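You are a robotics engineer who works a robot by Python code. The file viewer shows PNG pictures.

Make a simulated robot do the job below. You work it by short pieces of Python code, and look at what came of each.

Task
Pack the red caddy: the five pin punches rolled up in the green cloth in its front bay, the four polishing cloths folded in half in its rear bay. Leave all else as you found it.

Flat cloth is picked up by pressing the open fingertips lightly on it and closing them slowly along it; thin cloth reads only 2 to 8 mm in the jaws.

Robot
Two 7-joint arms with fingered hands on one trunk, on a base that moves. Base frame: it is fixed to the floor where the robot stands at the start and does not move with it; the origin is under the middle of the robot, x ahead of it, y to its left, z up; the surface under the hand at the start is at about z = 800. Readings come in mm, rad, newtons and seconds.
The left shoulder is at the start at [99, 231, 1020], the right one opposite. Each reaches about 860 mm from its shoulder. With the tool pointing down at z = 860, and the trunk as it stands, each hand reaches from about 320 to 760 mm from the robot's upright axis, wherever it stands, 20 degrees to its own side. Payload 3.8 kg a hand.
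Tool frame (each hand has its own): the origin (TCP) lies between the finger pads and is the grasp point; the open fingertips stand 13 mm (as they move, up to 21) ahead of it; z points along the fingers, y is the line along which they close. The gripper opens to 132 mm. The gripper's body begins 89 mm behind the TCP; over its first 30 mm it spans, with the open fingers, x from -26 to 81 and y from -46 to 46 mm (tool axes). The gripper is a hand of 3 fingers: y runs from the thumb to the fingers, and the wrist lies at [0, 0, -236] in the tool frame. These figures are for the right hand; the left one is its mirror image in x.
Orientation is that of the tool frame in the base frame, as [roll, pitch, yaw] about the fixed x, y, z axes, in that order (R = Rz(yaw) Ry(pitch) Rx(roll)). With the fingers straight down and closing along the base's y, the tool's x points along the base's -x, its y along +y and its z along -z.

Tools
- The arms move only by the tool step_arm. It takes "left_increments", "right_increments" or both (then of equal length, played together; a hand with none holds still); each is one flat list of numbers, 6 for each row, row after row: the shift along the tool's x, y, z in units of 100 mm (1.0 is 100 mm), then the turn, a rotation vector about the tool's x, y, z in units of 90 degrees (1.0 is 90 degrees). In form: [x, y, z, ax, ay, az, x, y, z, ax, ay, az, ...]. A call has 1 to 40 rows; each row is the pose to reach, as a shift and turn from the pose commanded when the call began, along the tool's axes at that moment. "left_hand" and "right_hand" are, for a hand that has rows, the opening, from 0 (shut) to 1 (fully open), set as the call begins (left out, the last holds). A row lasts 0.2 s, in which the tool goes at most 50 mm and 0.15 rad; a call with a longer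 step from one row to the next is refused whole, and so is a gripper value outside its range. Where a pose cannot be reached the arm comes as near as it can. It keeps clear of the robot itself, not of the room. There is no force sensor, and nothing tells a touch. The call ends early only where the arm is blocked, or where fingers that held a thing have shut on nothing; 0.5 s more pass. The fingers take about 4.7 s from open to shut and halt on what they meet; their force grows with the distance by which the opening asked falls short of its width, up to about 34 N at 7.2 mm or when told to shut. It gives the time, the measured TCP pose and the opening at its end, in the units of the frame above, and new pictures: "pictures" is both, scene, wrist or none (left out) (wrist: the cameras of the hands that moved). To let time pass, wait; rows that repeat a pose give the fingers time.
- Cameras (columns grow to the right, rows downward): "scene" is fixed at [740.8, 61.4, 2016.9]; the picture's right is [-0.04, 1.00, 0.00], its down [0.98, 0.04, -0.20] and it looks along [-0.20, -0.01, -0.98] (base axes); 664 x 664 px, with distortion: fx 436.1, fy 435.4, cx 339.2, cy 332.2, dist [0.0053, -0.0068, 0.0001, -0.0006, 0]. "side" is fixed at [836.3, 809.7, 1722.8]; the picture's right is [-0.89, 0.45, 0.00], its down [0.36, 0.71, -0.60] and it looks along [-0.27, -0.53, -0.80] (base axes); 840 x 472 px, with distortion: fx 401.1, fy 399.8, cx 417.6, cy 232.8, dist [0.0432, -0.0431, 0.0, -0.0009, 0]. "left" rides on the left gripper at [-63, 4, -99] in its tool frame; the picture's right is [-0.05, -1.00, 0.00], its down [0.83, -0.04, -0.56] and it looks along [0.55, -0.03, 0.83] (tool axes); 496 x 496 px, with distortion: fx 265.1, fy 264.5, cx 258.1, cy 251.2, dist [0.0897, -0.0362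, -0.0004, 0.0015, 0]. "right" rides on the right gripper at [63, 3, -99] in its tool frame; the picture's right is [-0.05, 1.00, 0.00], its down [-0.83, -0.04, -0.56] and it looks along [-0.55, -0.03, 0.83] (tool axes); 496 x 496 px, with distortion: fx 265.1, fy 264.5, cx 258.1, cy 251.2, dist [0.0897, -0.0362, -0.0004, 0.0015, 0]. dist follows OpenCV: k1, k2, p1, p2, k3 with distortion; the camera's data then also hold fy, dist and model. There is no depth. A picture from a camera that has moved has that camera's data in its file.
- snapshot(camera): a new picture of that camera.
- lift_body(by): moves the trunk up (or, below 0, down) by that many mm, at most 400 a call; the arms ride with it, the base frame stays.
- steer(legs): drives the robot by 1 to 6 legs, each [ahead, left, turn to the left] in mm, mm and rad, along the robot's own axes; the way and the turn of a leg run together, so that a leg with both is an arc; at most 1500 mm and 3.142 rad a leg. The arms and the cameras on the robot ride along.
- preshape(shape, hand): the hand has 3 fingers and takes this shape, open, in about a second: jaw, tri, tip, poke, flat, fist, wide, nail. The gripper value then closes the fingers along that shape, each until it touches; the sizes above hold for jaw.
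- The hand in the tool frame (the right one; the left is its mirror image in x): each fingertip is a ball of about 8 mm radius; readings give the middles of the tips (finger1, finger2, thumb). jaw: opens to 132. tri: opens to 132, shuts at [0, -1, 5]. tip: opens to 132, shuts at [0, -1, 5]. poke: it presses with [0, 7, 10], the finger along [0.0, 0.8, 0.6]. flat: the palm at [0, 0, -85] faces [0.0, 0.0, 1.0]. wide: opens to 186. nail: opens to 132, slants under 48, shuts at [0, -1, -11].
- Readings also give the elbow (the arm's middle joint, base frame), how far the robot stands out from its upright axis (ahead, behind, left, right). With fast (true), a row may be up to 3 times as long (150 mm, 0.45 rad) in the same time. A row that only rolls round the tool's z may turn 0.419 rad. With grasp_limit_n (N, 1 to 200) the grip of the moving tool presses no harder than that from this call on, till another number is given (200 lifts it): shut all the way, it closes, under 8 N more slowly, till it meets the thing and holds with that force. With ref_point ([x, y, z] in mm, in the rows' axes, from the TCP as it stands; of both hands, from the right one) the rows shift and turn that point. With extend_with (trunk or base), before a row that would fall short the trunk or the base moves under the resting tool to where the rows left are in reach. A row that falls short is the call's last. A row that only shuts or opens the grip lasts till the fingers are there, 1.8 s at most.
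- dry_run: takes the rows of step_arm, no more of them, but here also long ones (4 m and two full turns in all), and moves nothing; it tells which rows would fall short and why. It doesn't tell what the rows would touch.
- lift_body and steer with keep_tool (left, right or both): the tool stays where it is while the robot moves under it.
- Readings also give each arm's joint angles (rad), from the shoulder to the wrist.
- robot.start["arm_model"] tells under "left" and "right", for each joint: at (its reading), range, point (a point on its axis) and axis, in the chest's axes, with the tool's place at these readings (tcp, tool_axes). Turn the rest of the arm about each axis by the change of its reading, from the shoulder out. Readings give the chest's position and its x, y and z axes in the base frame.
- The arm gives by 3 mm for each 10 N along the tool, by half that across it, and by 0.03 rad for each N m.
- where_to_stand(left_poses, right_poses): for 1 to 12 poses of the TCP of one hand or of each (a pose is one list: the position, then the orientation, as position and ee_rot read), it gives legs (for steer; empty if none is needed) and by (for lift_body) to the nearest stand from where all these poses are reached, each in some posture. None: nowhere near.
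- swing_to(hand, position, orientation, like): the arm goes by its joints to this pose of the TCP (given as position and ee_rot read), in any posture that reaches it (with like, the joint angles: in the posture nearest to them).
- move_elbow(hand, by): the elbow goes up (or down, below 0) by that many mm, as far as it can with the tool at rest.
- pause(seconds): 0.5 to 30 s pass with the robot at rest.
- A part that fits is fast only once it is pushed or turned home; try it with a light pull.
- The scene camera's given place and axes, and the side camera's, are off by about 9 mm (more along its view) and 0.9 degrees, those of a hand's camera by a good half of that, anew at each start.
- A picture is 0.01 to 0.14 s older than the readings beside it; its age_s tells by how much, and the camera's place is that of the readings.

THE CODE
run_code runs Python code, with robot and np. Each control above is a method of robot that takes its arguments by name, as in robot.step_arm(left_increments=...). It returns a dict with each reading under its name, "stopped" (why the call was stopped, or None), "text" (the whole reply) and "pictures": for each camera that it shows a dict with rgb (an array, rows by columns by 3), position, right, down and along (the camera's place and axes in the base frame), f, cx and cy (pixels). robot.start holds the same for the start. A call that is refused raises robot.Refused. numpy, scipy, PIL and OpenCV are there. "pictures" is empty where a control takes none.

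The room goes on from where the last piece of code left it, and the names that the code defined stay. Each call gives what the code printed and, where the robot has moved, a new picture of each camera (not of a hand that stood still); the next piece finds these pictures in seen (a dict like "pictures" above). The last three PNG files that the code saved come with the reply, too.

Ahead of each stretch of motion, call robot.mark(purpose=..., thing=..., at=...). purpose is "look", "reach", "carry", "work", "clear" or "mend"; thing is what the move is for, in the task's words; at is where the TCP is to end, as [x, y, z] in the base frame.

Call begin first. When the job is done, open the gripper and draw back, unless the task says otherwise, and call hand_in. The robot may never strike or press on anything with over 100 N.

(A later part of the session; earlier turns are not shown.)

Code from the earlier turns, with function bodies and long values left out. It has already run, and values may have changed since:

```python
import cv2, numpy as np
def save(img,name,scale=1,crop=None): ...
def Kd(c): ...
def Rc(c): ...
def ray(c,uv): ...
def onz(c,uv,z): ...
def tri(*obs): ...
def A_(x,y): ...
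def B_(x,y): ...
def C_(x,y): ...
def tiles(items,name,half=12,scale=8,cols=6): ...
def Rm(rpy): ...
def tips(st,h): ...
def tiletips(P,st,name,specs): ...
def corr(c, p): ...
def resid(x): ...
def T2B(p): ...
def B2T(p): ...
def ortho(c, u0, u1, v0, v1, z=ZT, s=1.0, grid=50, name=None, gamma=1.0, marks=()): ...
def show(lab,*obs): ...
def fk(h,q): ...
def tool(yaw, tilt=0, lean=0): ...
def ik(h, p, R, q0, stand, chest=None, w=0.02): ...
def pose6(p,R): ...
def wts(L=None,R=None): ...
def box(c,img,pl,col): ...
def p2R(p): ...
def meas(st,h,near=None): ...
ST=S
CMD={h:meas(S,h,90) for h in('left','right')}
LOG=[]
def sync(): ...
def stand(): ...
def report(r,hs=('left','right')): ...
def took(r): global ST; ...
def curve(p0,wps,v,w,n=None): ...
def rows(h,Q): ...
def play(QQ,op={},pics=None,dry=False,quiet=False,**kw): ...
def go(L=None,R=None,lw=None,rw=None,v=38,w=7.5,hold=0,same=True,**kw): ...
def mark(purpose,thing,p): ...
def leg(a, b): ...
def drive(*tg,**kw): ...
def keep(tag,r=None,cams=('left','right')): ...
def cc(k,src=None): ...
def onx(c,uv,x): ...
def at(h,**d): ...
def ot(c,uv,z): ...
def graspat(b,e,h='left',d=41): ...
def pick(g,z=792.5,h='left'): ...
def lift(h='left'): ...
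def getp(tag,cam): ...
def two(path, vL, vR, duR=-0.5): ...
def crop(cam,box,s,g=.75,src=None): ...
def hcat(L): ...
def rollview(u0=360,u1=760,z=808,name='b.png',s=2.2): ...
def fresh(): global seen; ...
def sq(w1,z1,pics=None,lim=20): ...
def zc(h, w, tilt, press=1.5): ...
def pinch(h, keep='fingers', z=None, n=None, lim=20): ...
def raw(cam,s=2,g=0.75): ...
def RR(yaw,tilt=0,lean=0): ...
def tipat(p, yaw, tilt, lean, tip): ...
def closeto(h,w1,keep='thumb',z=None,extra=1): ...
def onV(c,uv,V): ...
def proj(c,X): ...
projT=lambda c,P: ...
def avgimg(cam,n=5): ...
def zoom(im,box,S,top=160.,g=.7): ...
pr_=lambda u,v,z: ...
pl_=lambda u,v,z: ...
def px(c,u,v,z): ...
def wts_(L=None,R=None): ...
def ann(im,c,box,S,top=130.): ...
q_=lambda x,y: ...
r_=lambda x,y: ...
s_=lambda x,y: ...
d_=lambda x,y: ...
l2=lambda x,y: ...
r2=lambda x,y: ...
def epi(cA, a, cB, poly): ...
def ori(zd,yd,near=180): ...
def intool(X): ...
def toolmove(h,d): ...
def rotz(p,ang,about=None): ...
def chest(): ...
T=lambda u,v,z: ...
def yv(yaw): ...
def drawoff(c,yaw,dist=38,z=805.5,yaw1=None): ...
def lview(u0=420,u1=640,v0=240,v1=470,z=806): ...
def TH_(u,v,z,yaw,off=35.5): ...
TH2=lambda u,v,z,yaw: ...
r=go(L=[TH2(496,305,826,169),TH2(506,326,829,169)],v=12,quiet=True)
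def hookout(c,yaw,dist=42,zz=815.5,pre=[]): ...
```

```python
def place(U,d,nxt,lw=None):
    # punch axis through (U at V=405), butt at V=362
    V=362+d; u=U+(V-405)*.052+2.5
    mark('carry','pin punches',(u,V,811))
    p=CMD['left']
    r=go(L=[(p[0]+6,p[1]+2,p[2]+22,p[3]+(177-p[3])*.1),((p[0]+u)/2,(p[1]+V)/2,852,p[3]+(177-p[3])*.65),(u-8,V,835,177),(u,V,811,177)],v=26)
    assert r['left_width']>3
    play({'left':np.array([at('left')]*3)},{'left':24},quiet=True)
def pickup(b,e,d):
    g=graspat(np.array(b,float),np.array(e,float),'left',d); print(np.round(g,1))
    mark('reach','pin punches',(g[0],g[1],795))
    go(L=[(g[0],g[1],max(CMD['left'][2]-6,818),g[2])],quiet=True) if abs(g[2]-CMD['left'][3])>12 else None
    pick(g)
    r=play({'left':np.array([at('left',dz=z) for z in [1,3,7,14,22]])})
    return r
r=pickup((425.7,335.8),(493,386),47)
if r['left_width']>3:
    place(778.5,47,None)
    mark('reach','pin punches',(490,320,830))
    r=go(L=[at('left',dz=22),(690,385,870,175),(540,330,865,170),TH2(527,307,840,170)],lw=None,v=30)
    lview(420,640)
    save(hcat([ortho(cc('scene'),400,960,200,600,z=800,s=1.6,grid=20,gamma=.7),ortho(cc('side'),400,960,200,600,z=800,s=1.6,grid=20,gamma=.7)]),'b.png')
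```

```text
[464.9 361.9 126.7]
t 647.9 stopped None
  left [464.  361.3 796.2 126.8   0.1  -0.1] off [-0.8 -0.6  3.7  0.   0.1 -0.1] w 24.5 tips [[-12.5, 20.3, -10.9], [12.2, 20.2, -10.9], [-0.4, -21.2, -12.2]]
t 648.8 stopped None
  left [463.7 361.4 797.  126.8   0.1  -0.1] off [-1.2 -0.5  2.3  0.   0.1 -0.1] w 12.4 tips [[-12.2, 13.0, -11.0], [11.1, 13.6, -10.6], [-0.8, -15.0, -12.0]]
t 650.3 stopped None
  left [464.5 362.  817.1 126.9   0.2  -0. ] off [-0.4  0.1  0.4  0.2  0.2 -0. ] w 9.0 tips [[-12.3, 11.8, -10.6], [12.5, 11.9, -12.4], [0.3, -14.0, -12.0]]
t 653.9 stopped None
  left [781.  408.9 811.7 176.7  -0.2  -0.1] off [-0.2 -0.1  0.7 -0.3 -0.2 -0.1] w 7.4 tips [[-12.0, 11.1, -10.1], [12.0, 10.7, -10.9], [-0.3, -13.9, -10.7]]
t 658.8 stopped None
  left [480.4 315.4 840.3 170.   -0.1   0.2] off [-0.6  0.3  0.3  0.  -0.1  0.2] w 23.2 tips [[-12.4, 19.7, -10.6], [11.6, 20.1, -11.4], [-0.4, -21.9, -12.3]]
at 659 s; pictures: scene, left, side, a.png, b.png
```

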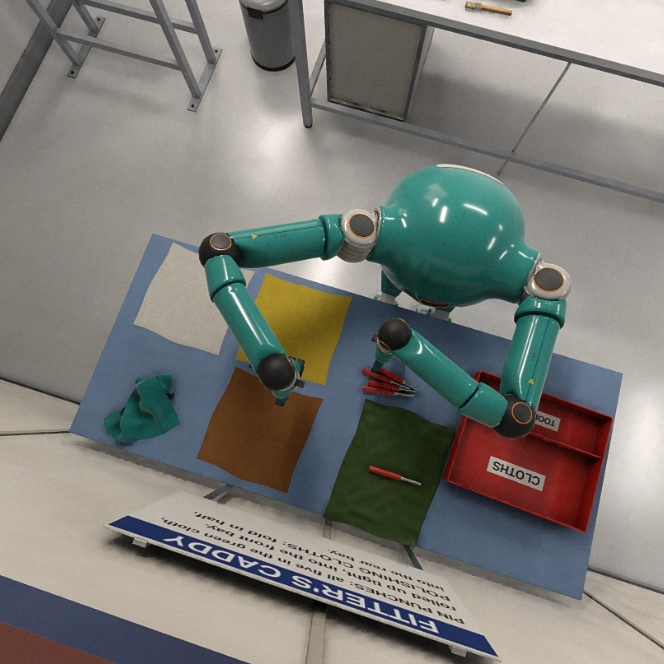

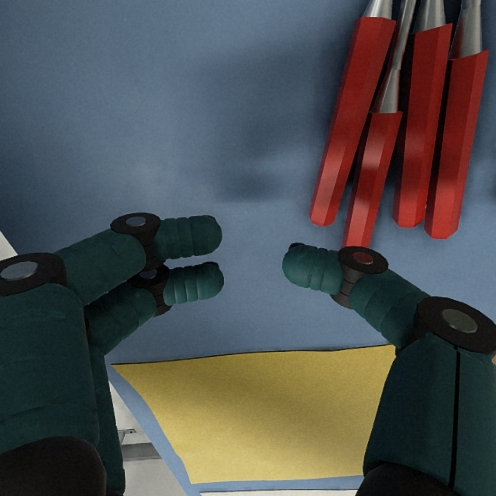

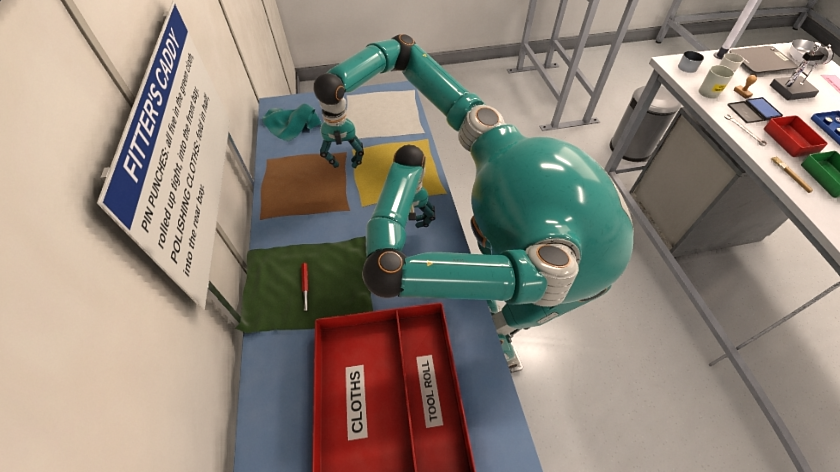

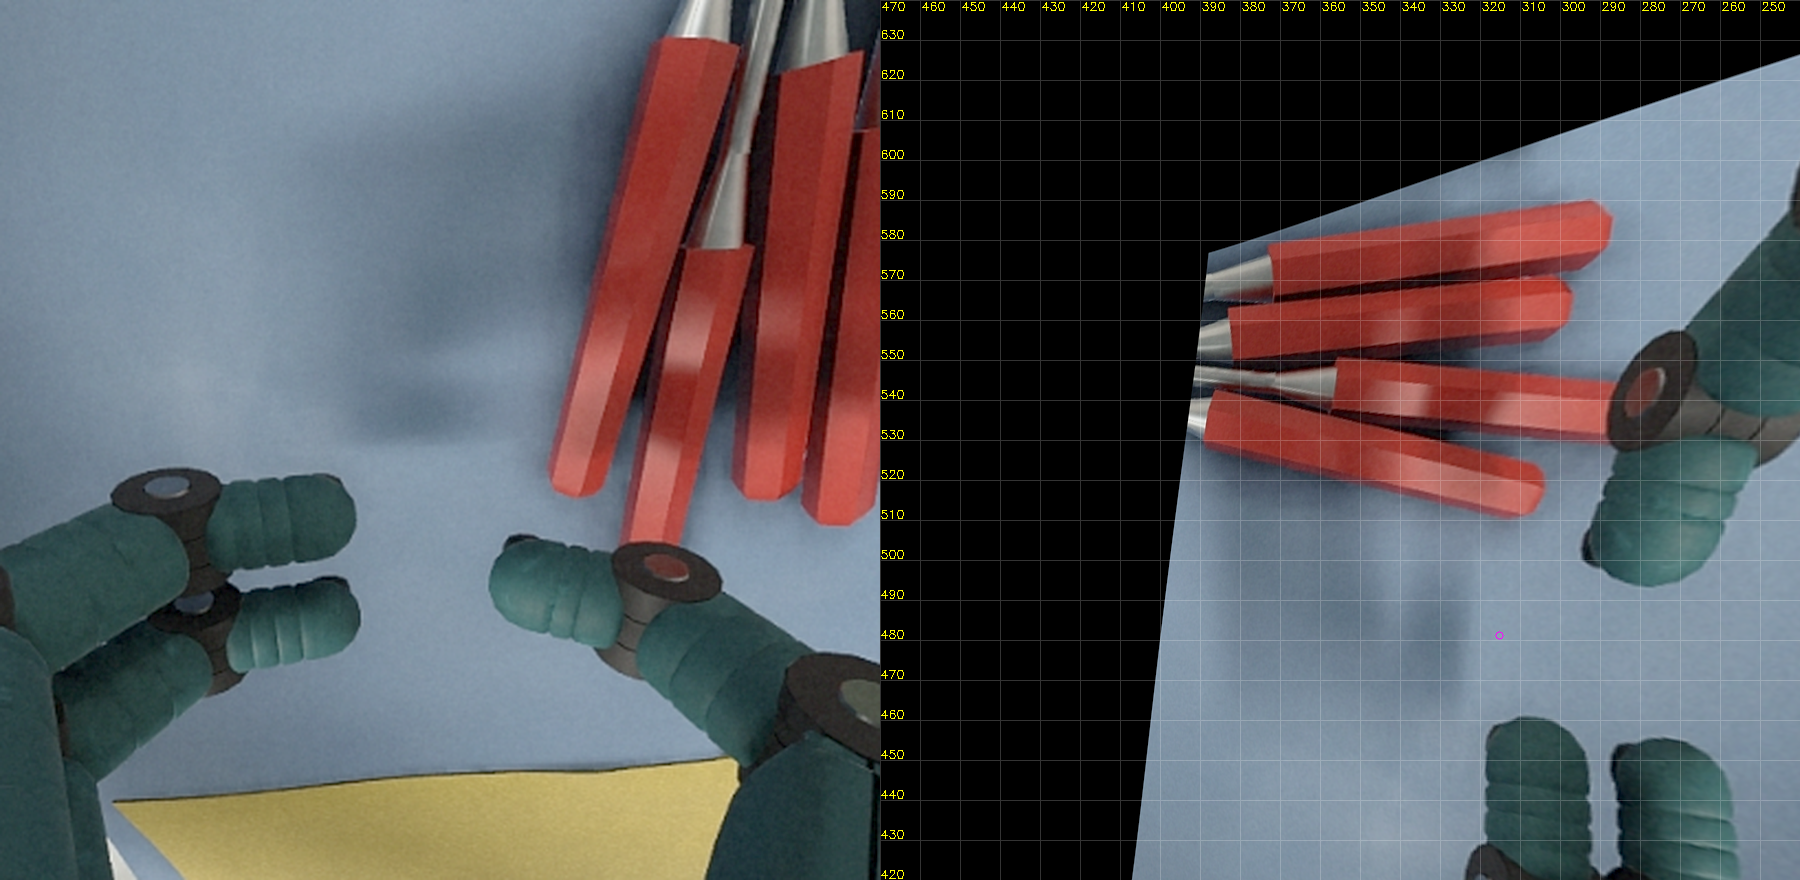

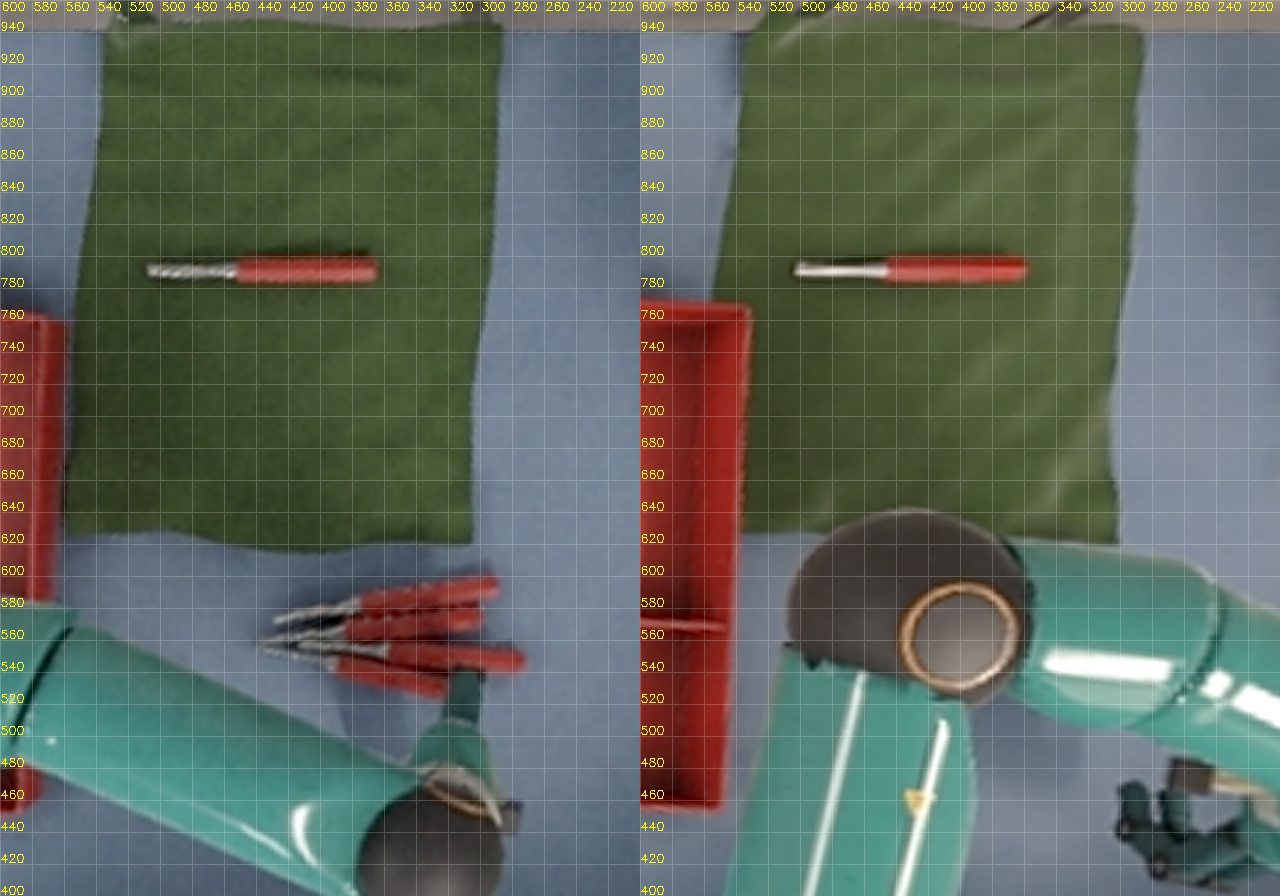

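```python
r=go(L=[TH2(528.3,309,832,170)],lw=76,v=10,hold=6,quiet=True)
assert r['left_fingertips'][2][2]>2
r=go(L=[TH2(528.3,309,817,170),TH2(525,309.5,815,170),TH2(510,313,814.5,170)],v=7,quiet=True)
hookout((530.5,351),163,dist=42,pre=[TH2(514,320,827,168)]); lview(400,620)
```

```text
at 669 s; pictures: scene, left, side, a.png
```

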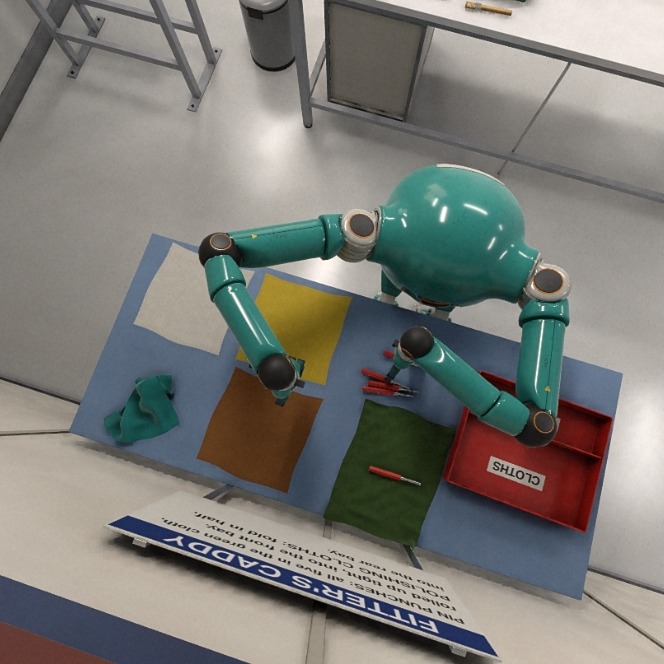

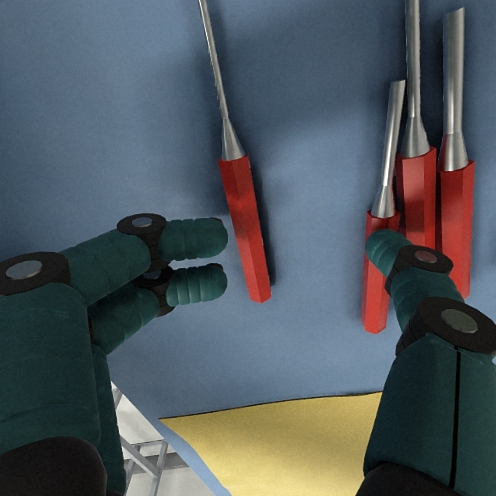

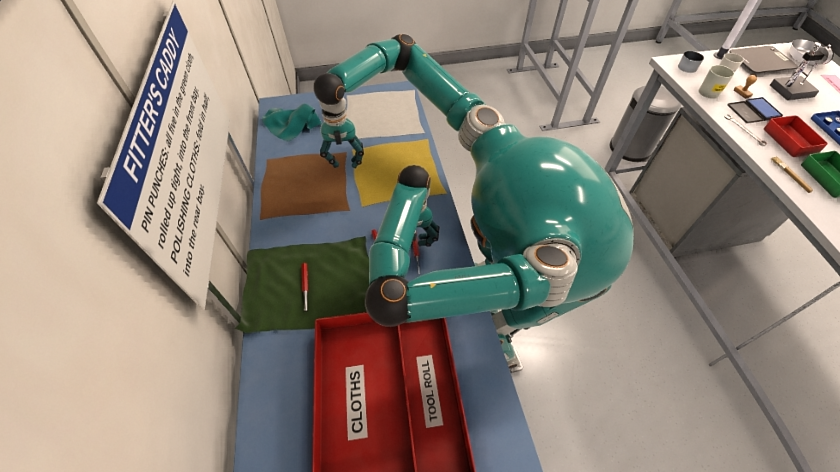

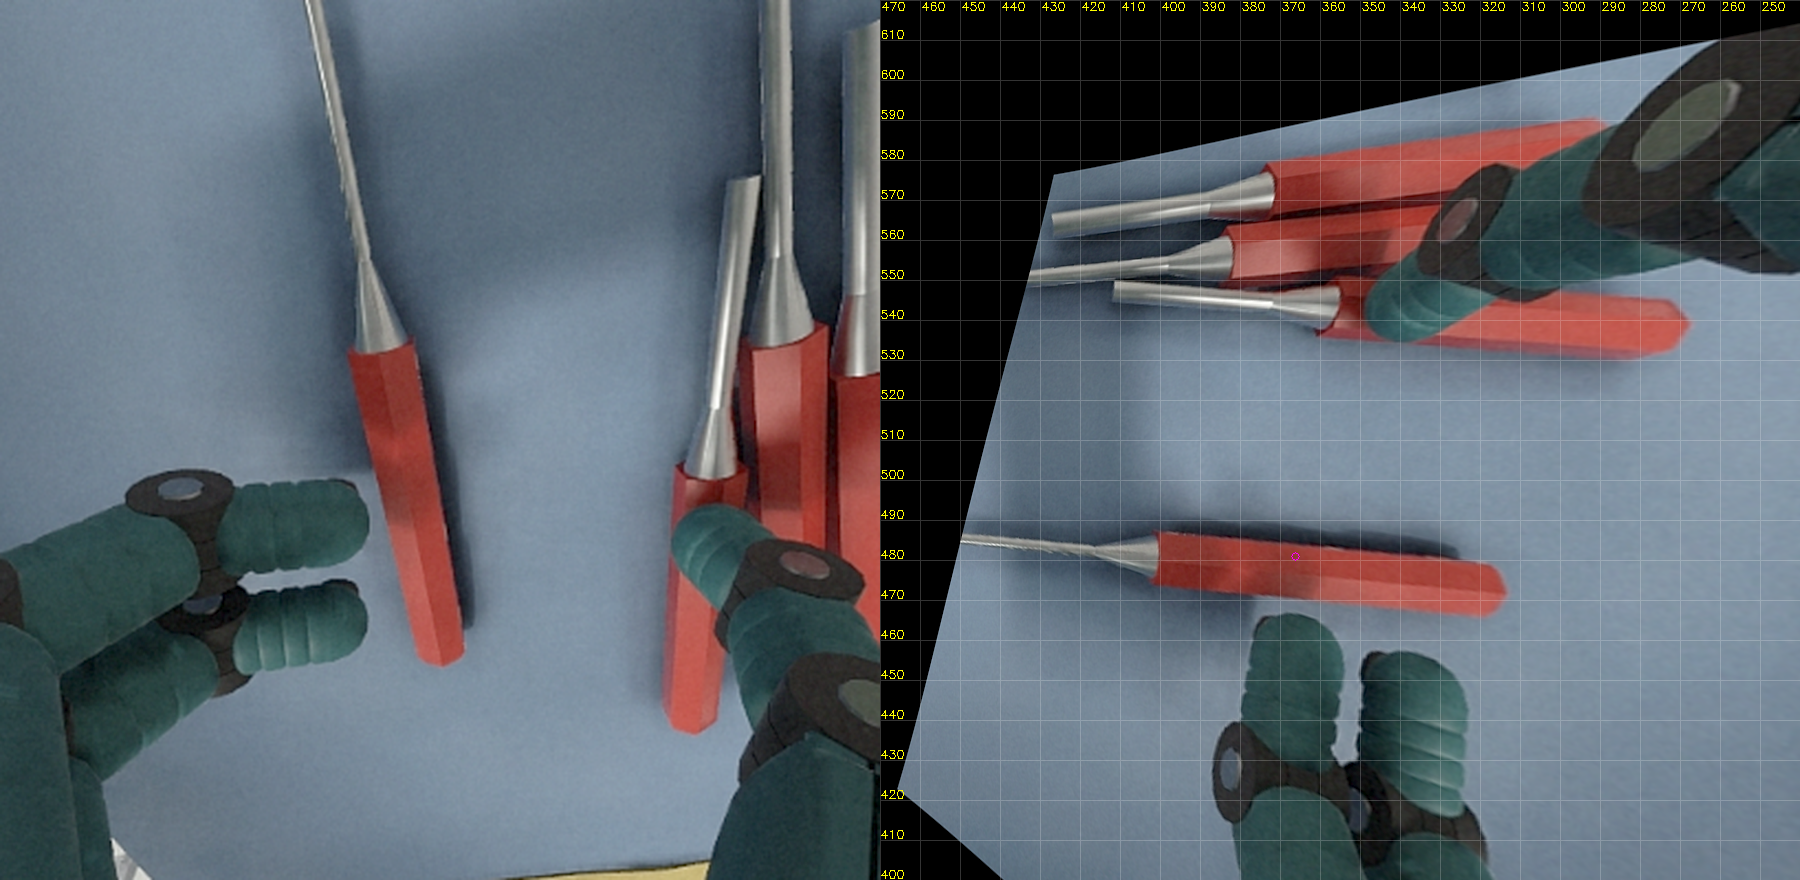

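```python
print(ST['left_width'],ST['left_fingertips'])
g=graspat(np.array((472.5,316.)),np.array((481,401.)),'left',42); print(np.round(g,1))
r=go(L=[(g[0],g[1],824,g[2])],lw=30,hold=2)
```

```text
74.1 [[-11.5, 19.0, -11.7], [11.7, 18.8, -12.7], [0.3, -62.8, 5.3]]
[479.2 357.5 174.3]
t 672.7 stopped None
  left [479.  357.6 825.2 174.   -0.6  -0.2] off [-0.2  0.   1.2 -0.3 -0.6 -0.2] w 76.0 tips [[-12.3, 20.9, -11.9], [12.0, 19.7, -11.4], [0.5, -63.9, 4.7]]
at 673 s; pictures: scene, left, side
```

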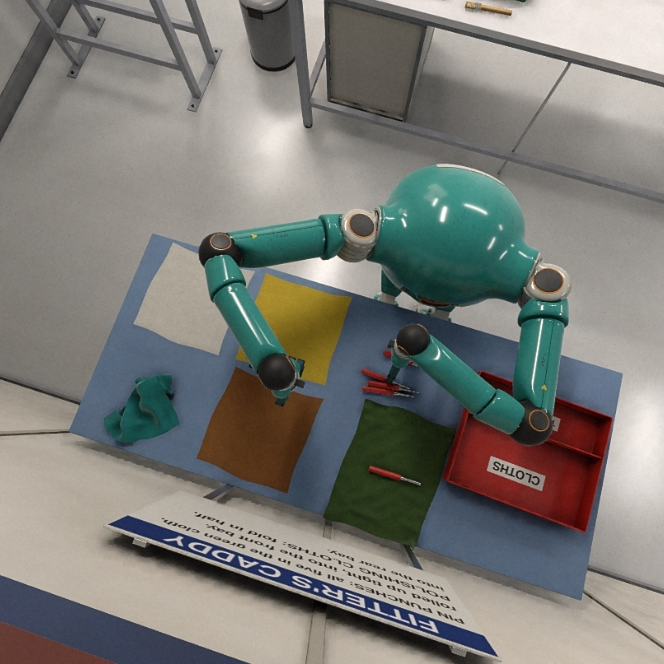

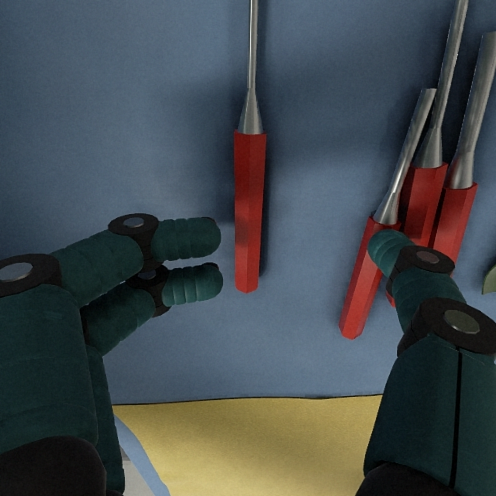

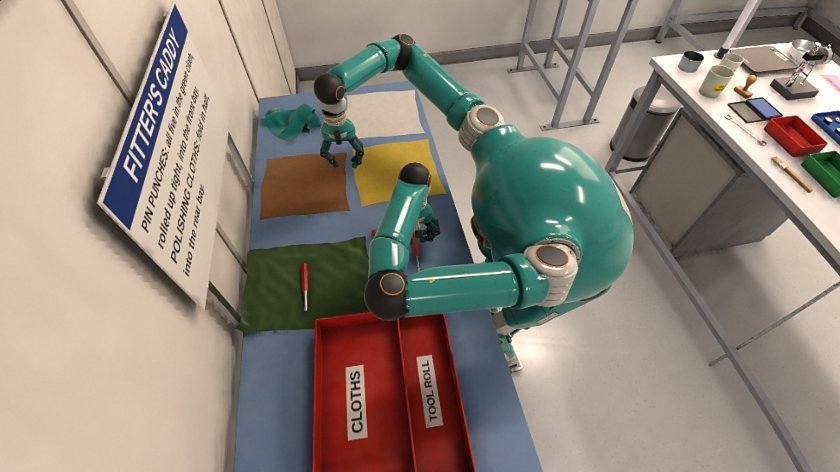

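```python
r=go(L=[at('left',dz=14)],lw=25,hold=4)
```

```text
t 676.7 stopped None
  left [478.5 357.9 838.5 174.   -0.3  -0.1] off [-0.7  0.4  0.5 -0.3 -0.3 -0.1] w 73.8 tips [[-12.3, 19.7, -11.2], [11.4, 19.8, -10.3], [-0.4, -64.0, 5.4]]
at 677 s; pictures: scene, left, side
```

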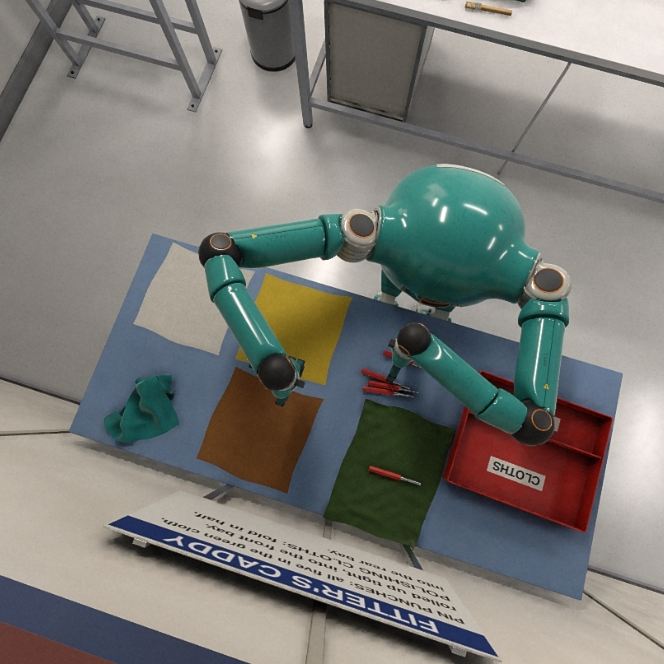

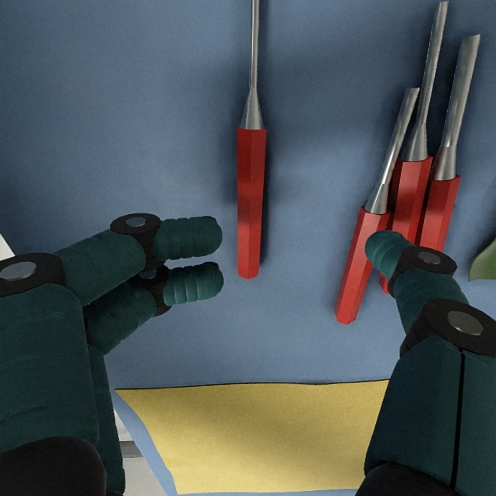

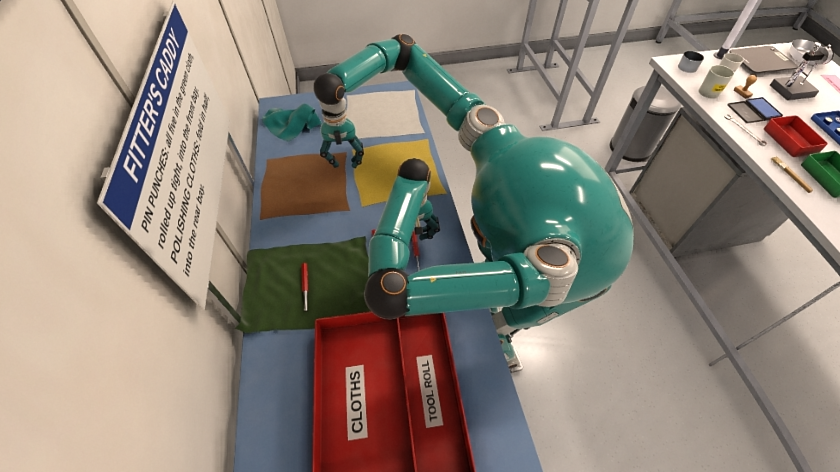

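```python
r=play({'left':np.array([at('left')]*4)},{'left':84})
print(r['text'][:300])
```

```text
t 680.6 stopped None
  left [478.5 357.9 838.5 174.   -0.3  -0.1] off [-0.7  0.4  0.5 -0.3 -0.3 -0.1] w 82.5 tips [[-11.7, 50.3, 5.2], [12.2, 50.2, 5.5], [-0.2, -51.1, 4.5]]
time: 680.6
left_position: [557.3, 215.6, 838.5]
left_ee_rot: [-3.136, -0.002, -1.948]
left_width: 82.5
left_shape: nail
left_fingertips: [[-11.7, 50.3, 5.2], [12.2, 50.2, 5.5], [-0.2, -51.1, 4.5]]
left_joint angles: [2.257, 0.62, -1.239, 2.124, -1.37, 1.585, 1.908]
left_elbow: [729.1, 460.1, 1065.1
at 681 s; pictures: scene, left, side
```

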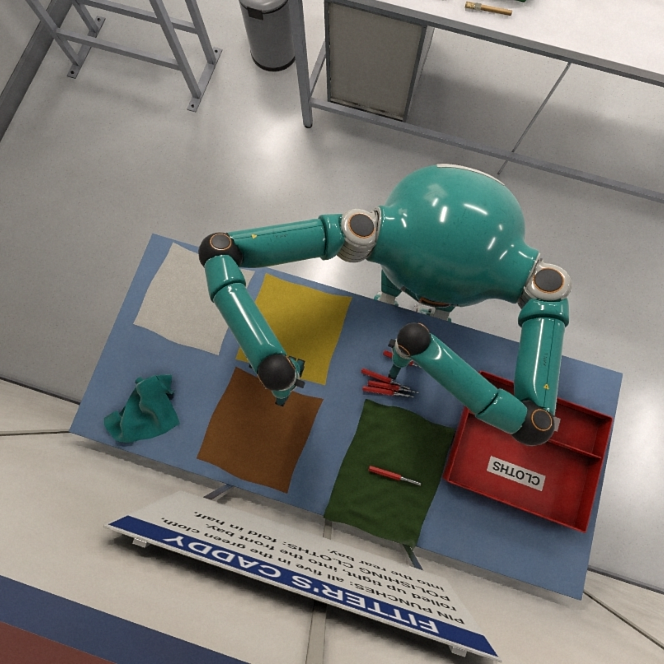

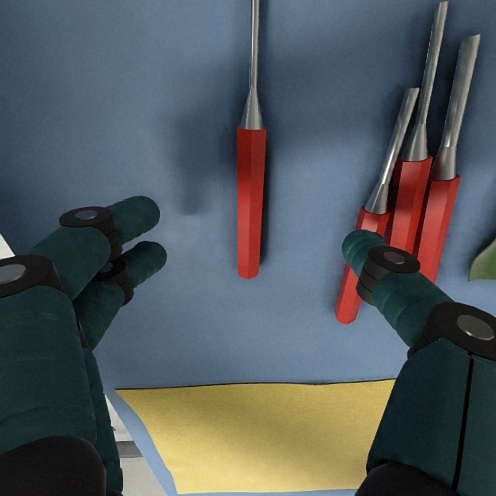

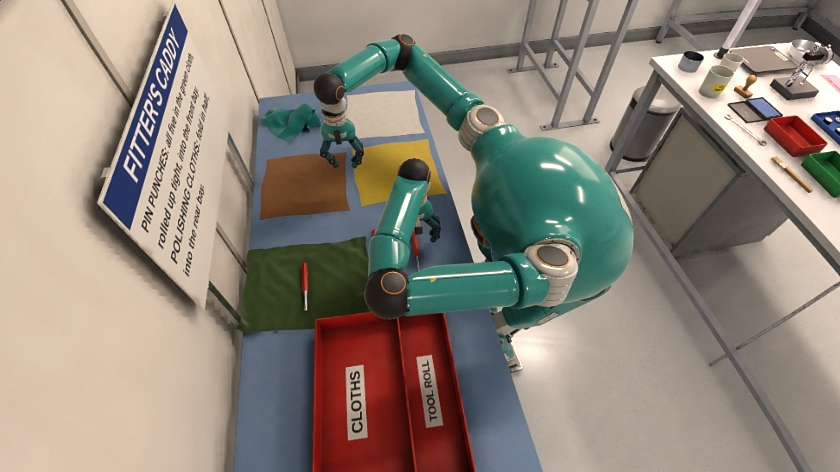

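```python
r=go(L=[at('left',z=822)],lw=25,v=2,hold=0)
assert abs(r['left_fingertips'][2][1])<26
r=pickup((472.5,316),(481,401),42)
if r['left_width']>3:
    place(765,42,None)
    mark('reach','pin punches',(500,320,830))
    r=go(L=[at('left',dz=22),(690,385,870,175)],v=30,quiet=True)
    r=go(L=[(560,330,860,175),TH2(550,312,840,175)],lw=76,v=22,hold=1)
    lview(420,640)
    save(hcat([ortho(cc('scene'),400,960,200,600,z=800,s=1.6,grid=20,gamma=.7),ortho(cc('side'),400,960,200,600,z=800,s=1.6,grid=20,gamma=.7)]),'b.png')
```

```text
t 682.7 stopped None
  left [478.2 357.5 823.1 174.   -0.3  -0.1] off [-1.   0.   1.1 -0.3 -0.3 -0.1] w 25.7 tips [[-12.5, 20.4, -10.6], [12.5, 21.1, -10.9], [-0.4, -21.8, -12.3]]
[479.2 357.5 174.3]
t 684.0 stopped None
  left [478.5 357.6 795.8 174.   -0.2  -0.2] off [-0.7  0.1  3.3 -0.3 -0.2 -0.2] w 26.4 tips [[-11.4, 20.7, -12.2], [11.9, 19.9, -11.6], [-0.7, -21.6, -11.4]]
t 684.9 stopped None
  left [478.7 357.7 796.2 174.   -0.2  -0.2] off [-0.5  0.1  1.9 -0.3 -0.2 -0.2] w 13.9 tips [[-12.2, 14.1, -11.5], [12.2, 14.2, -10.1], [-0.4, -14.4, -12.3]]
t 686.4 stopped None
  left [478.4 357.8 816.6 174.   -0.3  -0.1] off [-0.8  0.3  0.3 -0.3 -0.3 -0.1] w 8.7 tips [[-12.3, 12.7, -11.4], [12.5, 11.9, -10.1], [0.1, -13.7, -11.9]]
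t 689.9 stopped None
  left [767.1 403.9 811.8 177.1  -0.2  -0.2] off [-0.4 -0.1  0.8  0.1 -0.2 -0.2] w 7.8 tips [[-12.0, 10.7, -11.2], [11.6, 11.0, -11.0], [0.1, -13.7, -11.9]]
t 695.7 stopped None
  left [502.8 315.9 840.7 175.2   0.2   0.2] off [-0.7 -0.1  0.7  0.2  0.2  0.2] w 76.6 tips [[-11.4, 45.5, 4.1], [11.1, 45.8, 5.7], [0.6, -46.7, 3.6]]
at 696 s; pictures: scene, left, side, a.png, b.png
```

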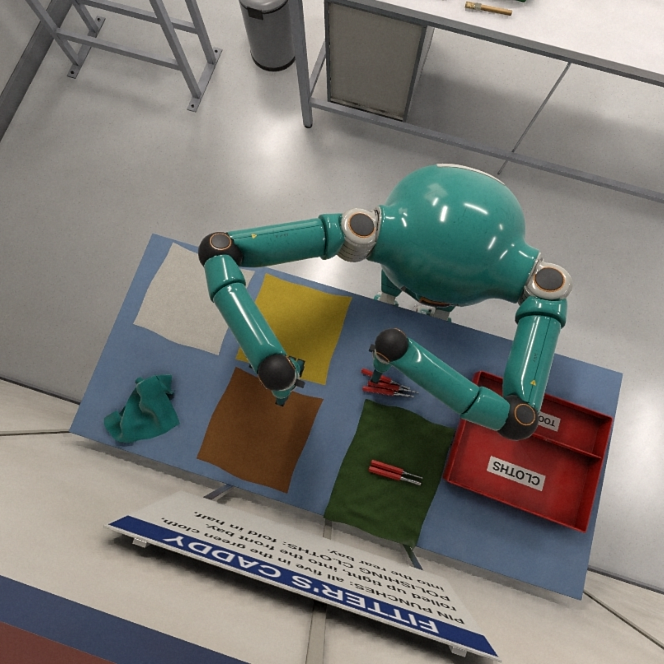

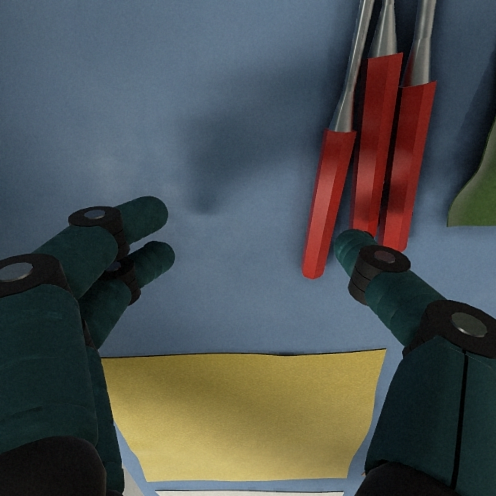

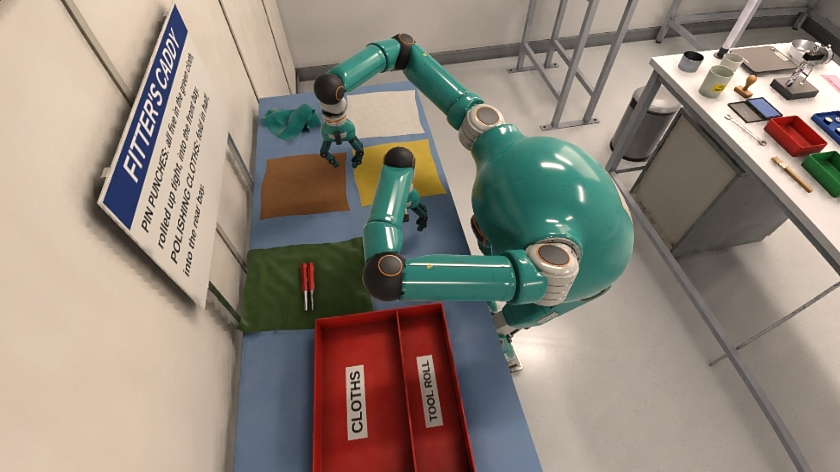

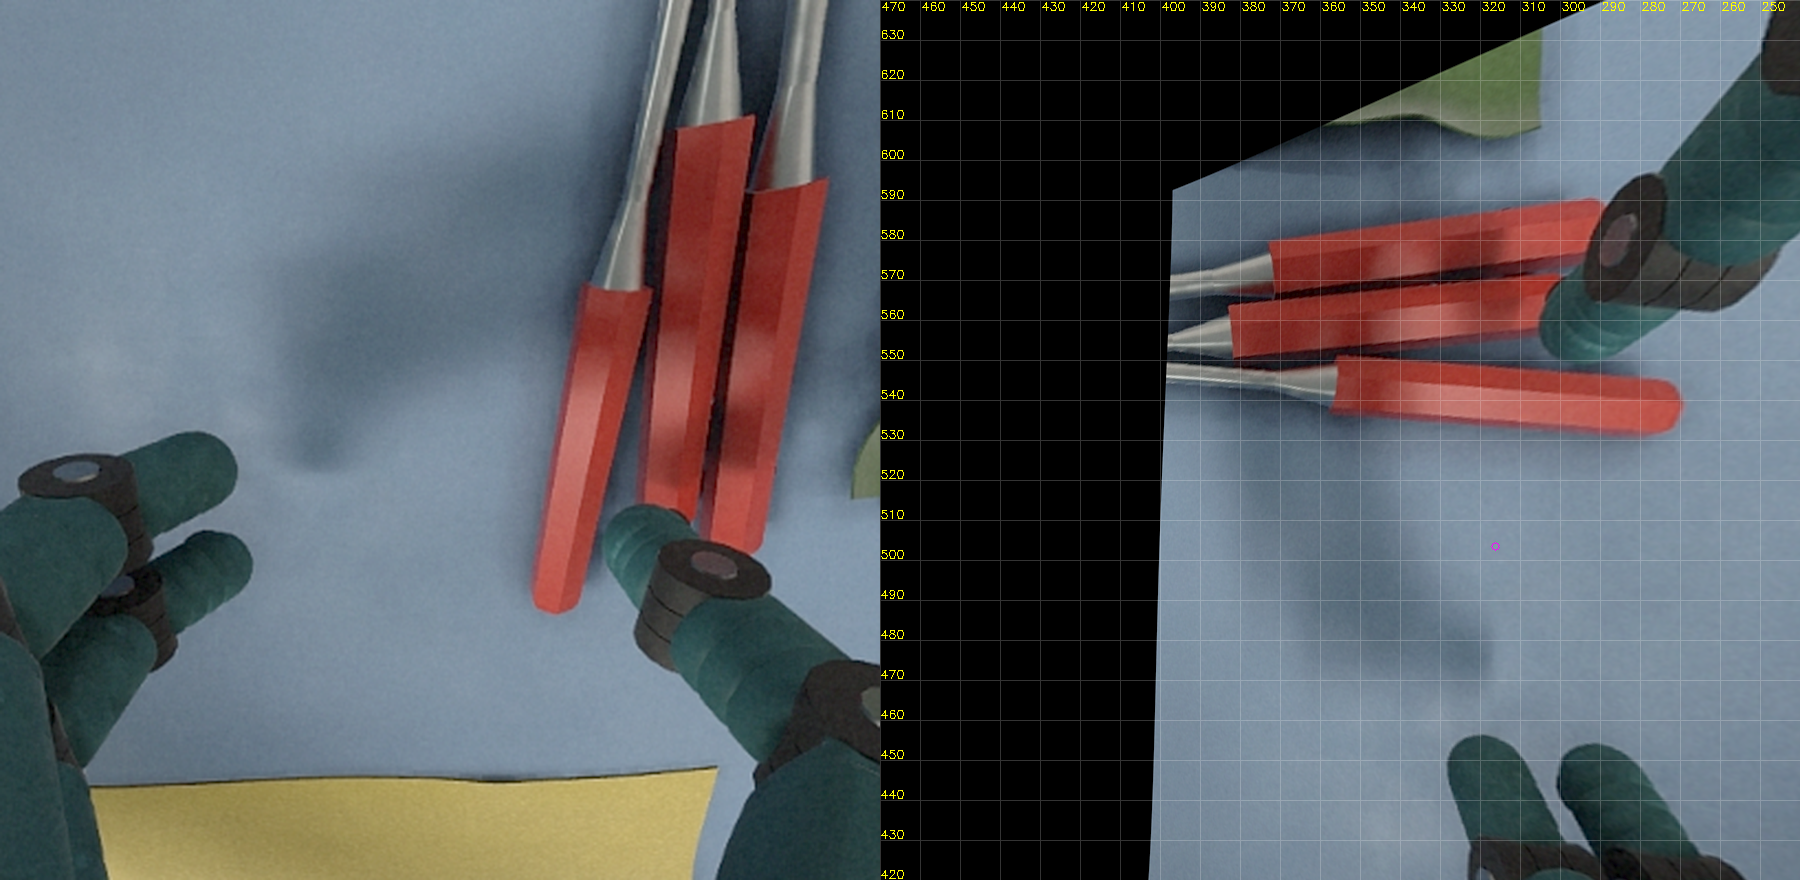

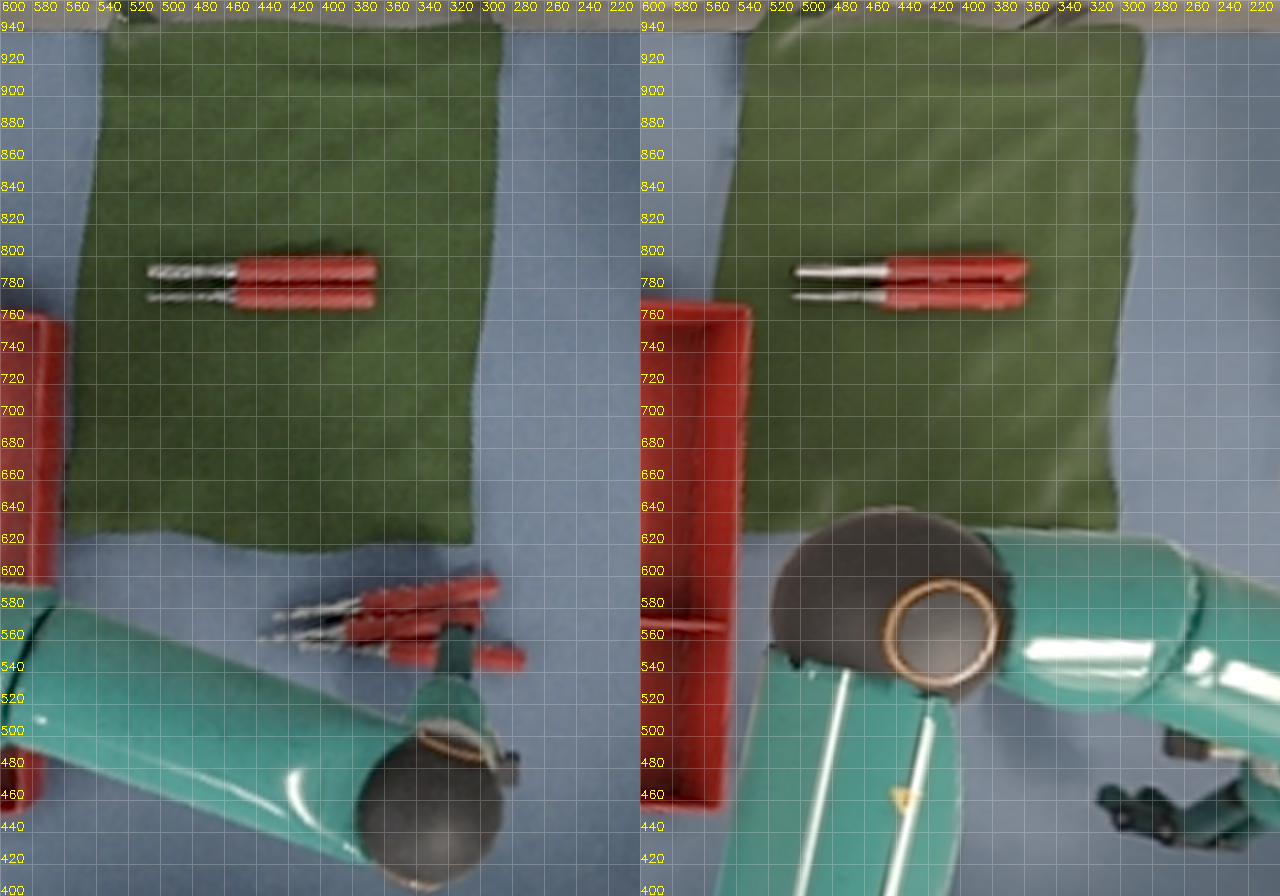

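```python
def hookout(c,yaw,dist=42,zz=817,pre=[]):
    y=yv(yaw); c=np.array(c,float); e=c+y*dist
    go(L=pre+[TH2(*c,828,yaw),TH2(*c,zz,yaw),TH2(*(c+y*5),814.8,yaw),TH2(*e,814.5,yaw),TH2(*(e-y*5),830,yaw)],v=9,quiet=True)
    g=e+y*(12.5-2.5)
    r=go(L=[(*g,832,yaw)],lw=25,v=5,quiet=False)
hookout((551.3,318),175,dist=42); lview(420,640)
```

```text
t 700.5 stopped None
  left [498.9 322.8 832.9 175.2   0.2   0.2] off [-0.6  0.2  0.9  0.2  0.2  0.2] w 25.1 tips [[-12.3, 20.6, -11.0], [12.1, 20.1, -10.9], [1.2, -22.0, -12.0]]
at 701 s; pictures: scene, left, side, a.png
```

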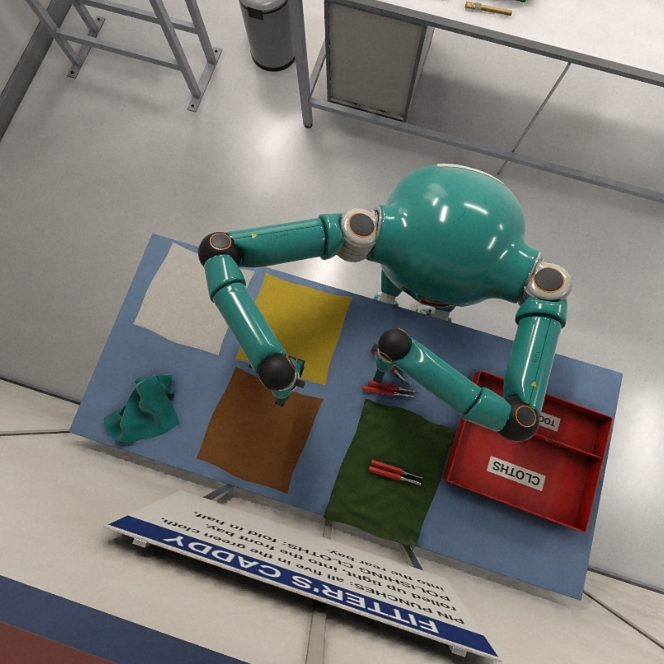

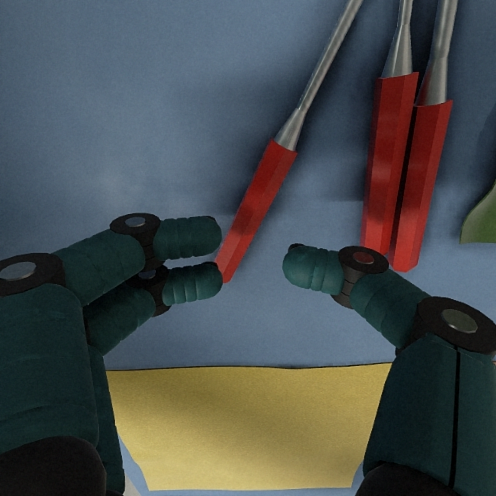

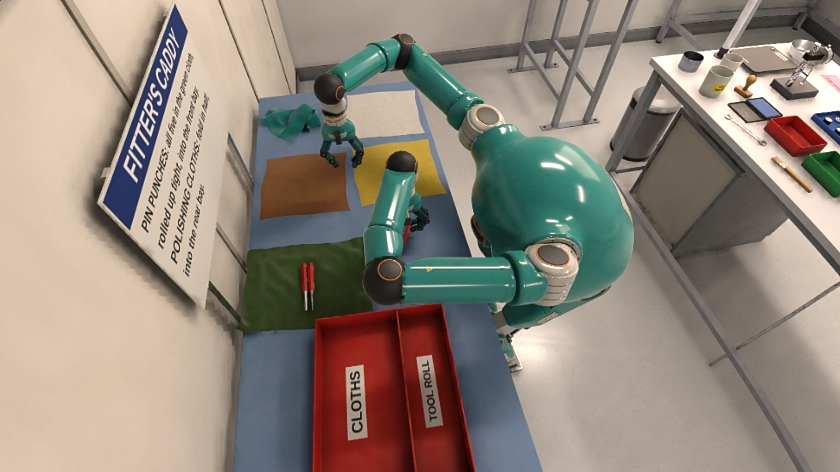

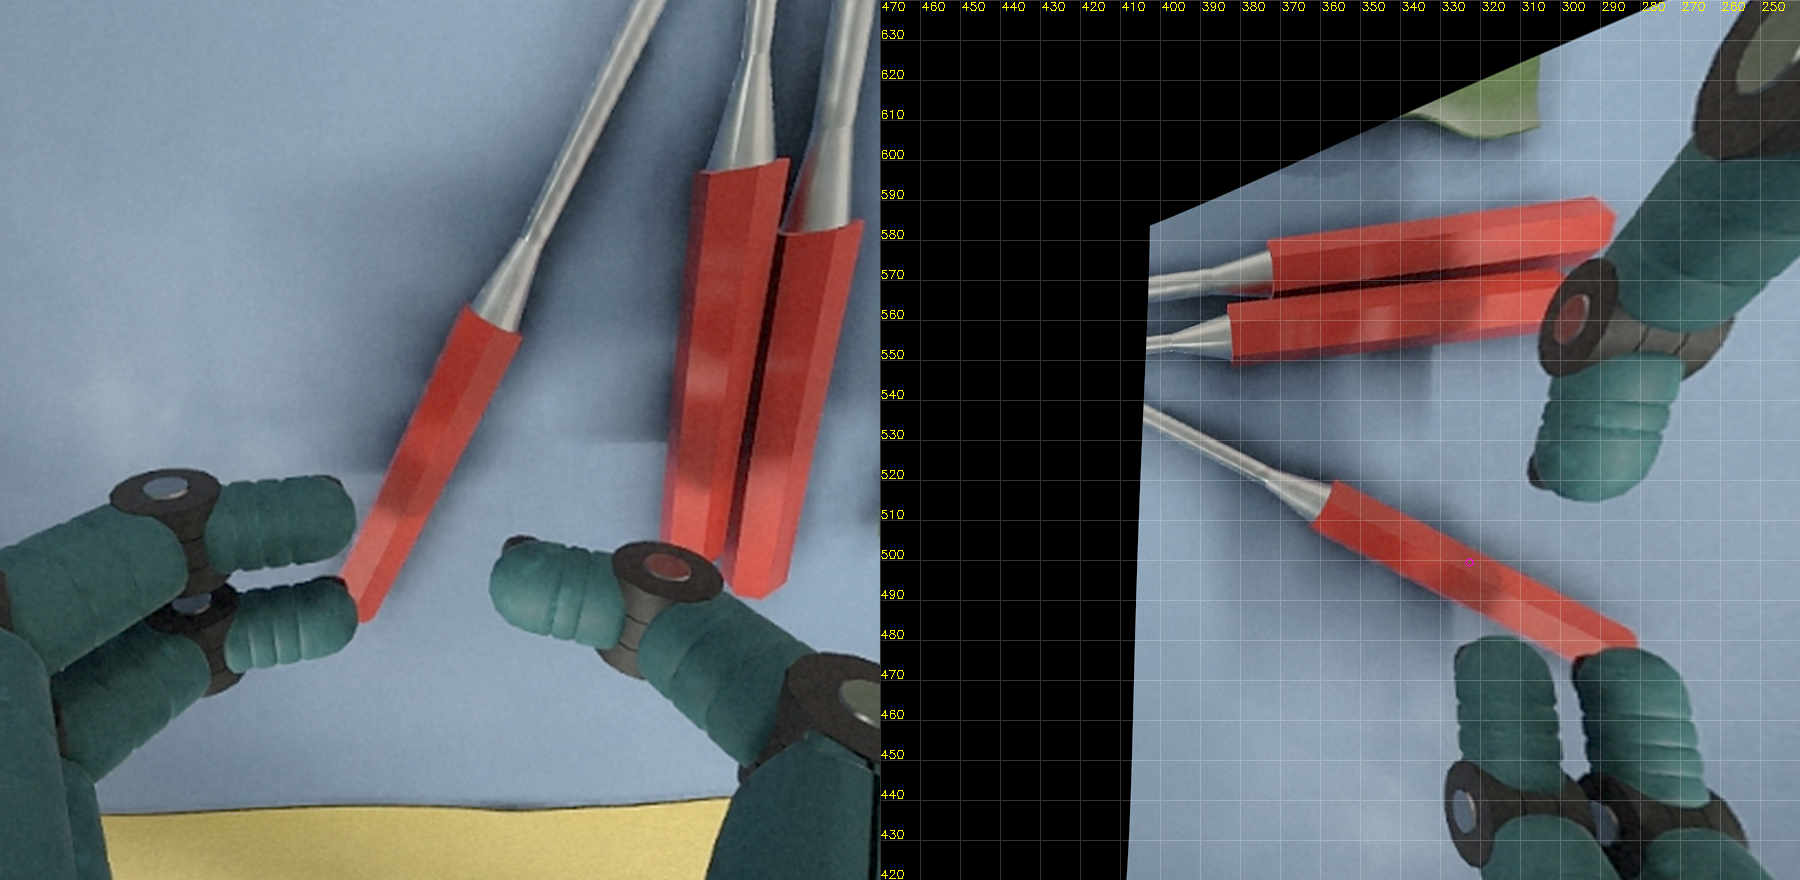

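```python
r=pickup((476,285),(514.5,359.5),44)
if r['left_width']>3:
    place(751.5,44,None)
    mark('reach','pin punches',(520,300,830))
    r=go(L=[at('left',dz=22),(690,385,870,178)],v=30,quiet=True)
    r=go(L=[(570,320,860,184),TH2(565,289,836,186)],lw=76,v=22,hold=1)
    lview(440,660)
    save(hcat([ortho(cc('scene'),400,960,200,600,z=800,s=1.6,grid=20,gamma=.7),ortho(cc('side'),400,960,200,600,z=800,s=1.6,grid=20,gamma=.7)]),'b.png')
```

```text
[498.4 322.9 152.7]
t 703.4 stopped None
  left [497.8 323.1 795.8 152.6   0.2  -0.2] off [-0.6  0.1  3.3 -0.1  0.2 -0.2] w 26.0 tips [[-12.4, 19.9, -11.7], [12.6, 20.6, -12.3], [1.2, -22.0, -12.0]]
t 704.3 stopped None
  left [497.8 322.6 796.6 152.6   0.2  -0.2] off [-0.6 -0.3  2.3 -0.1  0.2 -0.2] w 13.3 tips [[-12.1, 13.4, -11.8], [12.2, 13.2, -10.7], [0.0, -16.0, -11.9]]
t 705.8 stopped None
  left [497.7 323.2 817.7 152.6   0.2  -0.2] off [-0.8  0.3  1.4 -0.1  0.2 -0.2] w 9.6 tips [[-11.5, 11.9, -11.2], [12.3, 11.8, -12.1], [0.3, -13.5, -12.0]]
t 709.1 stopped None
  left [753.8 406.  811.4 177.   -0.2   0.1] off [-0.2 -0.   0.4 -0.  -0.2  0.1] w 7.8 tips [[-12.1, 11.3, -10.4], [11.2, 11.2, -11.6], [0.3, -13.5, -12.0]]
t 715.0 stopped None
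  left [518.3 284.4 836.7 186.   -0.2   0.2] off [-0.2  0.2  0.7 -0.  -0.2  0.2] w 76.3 tips [[-11.5, 46.4, 5.7], [11.9, 46.2, 6.0], [0.0, -46.8, 3.8]]
at 715 s; pictures: scene, left, side, a.png, b.png
```

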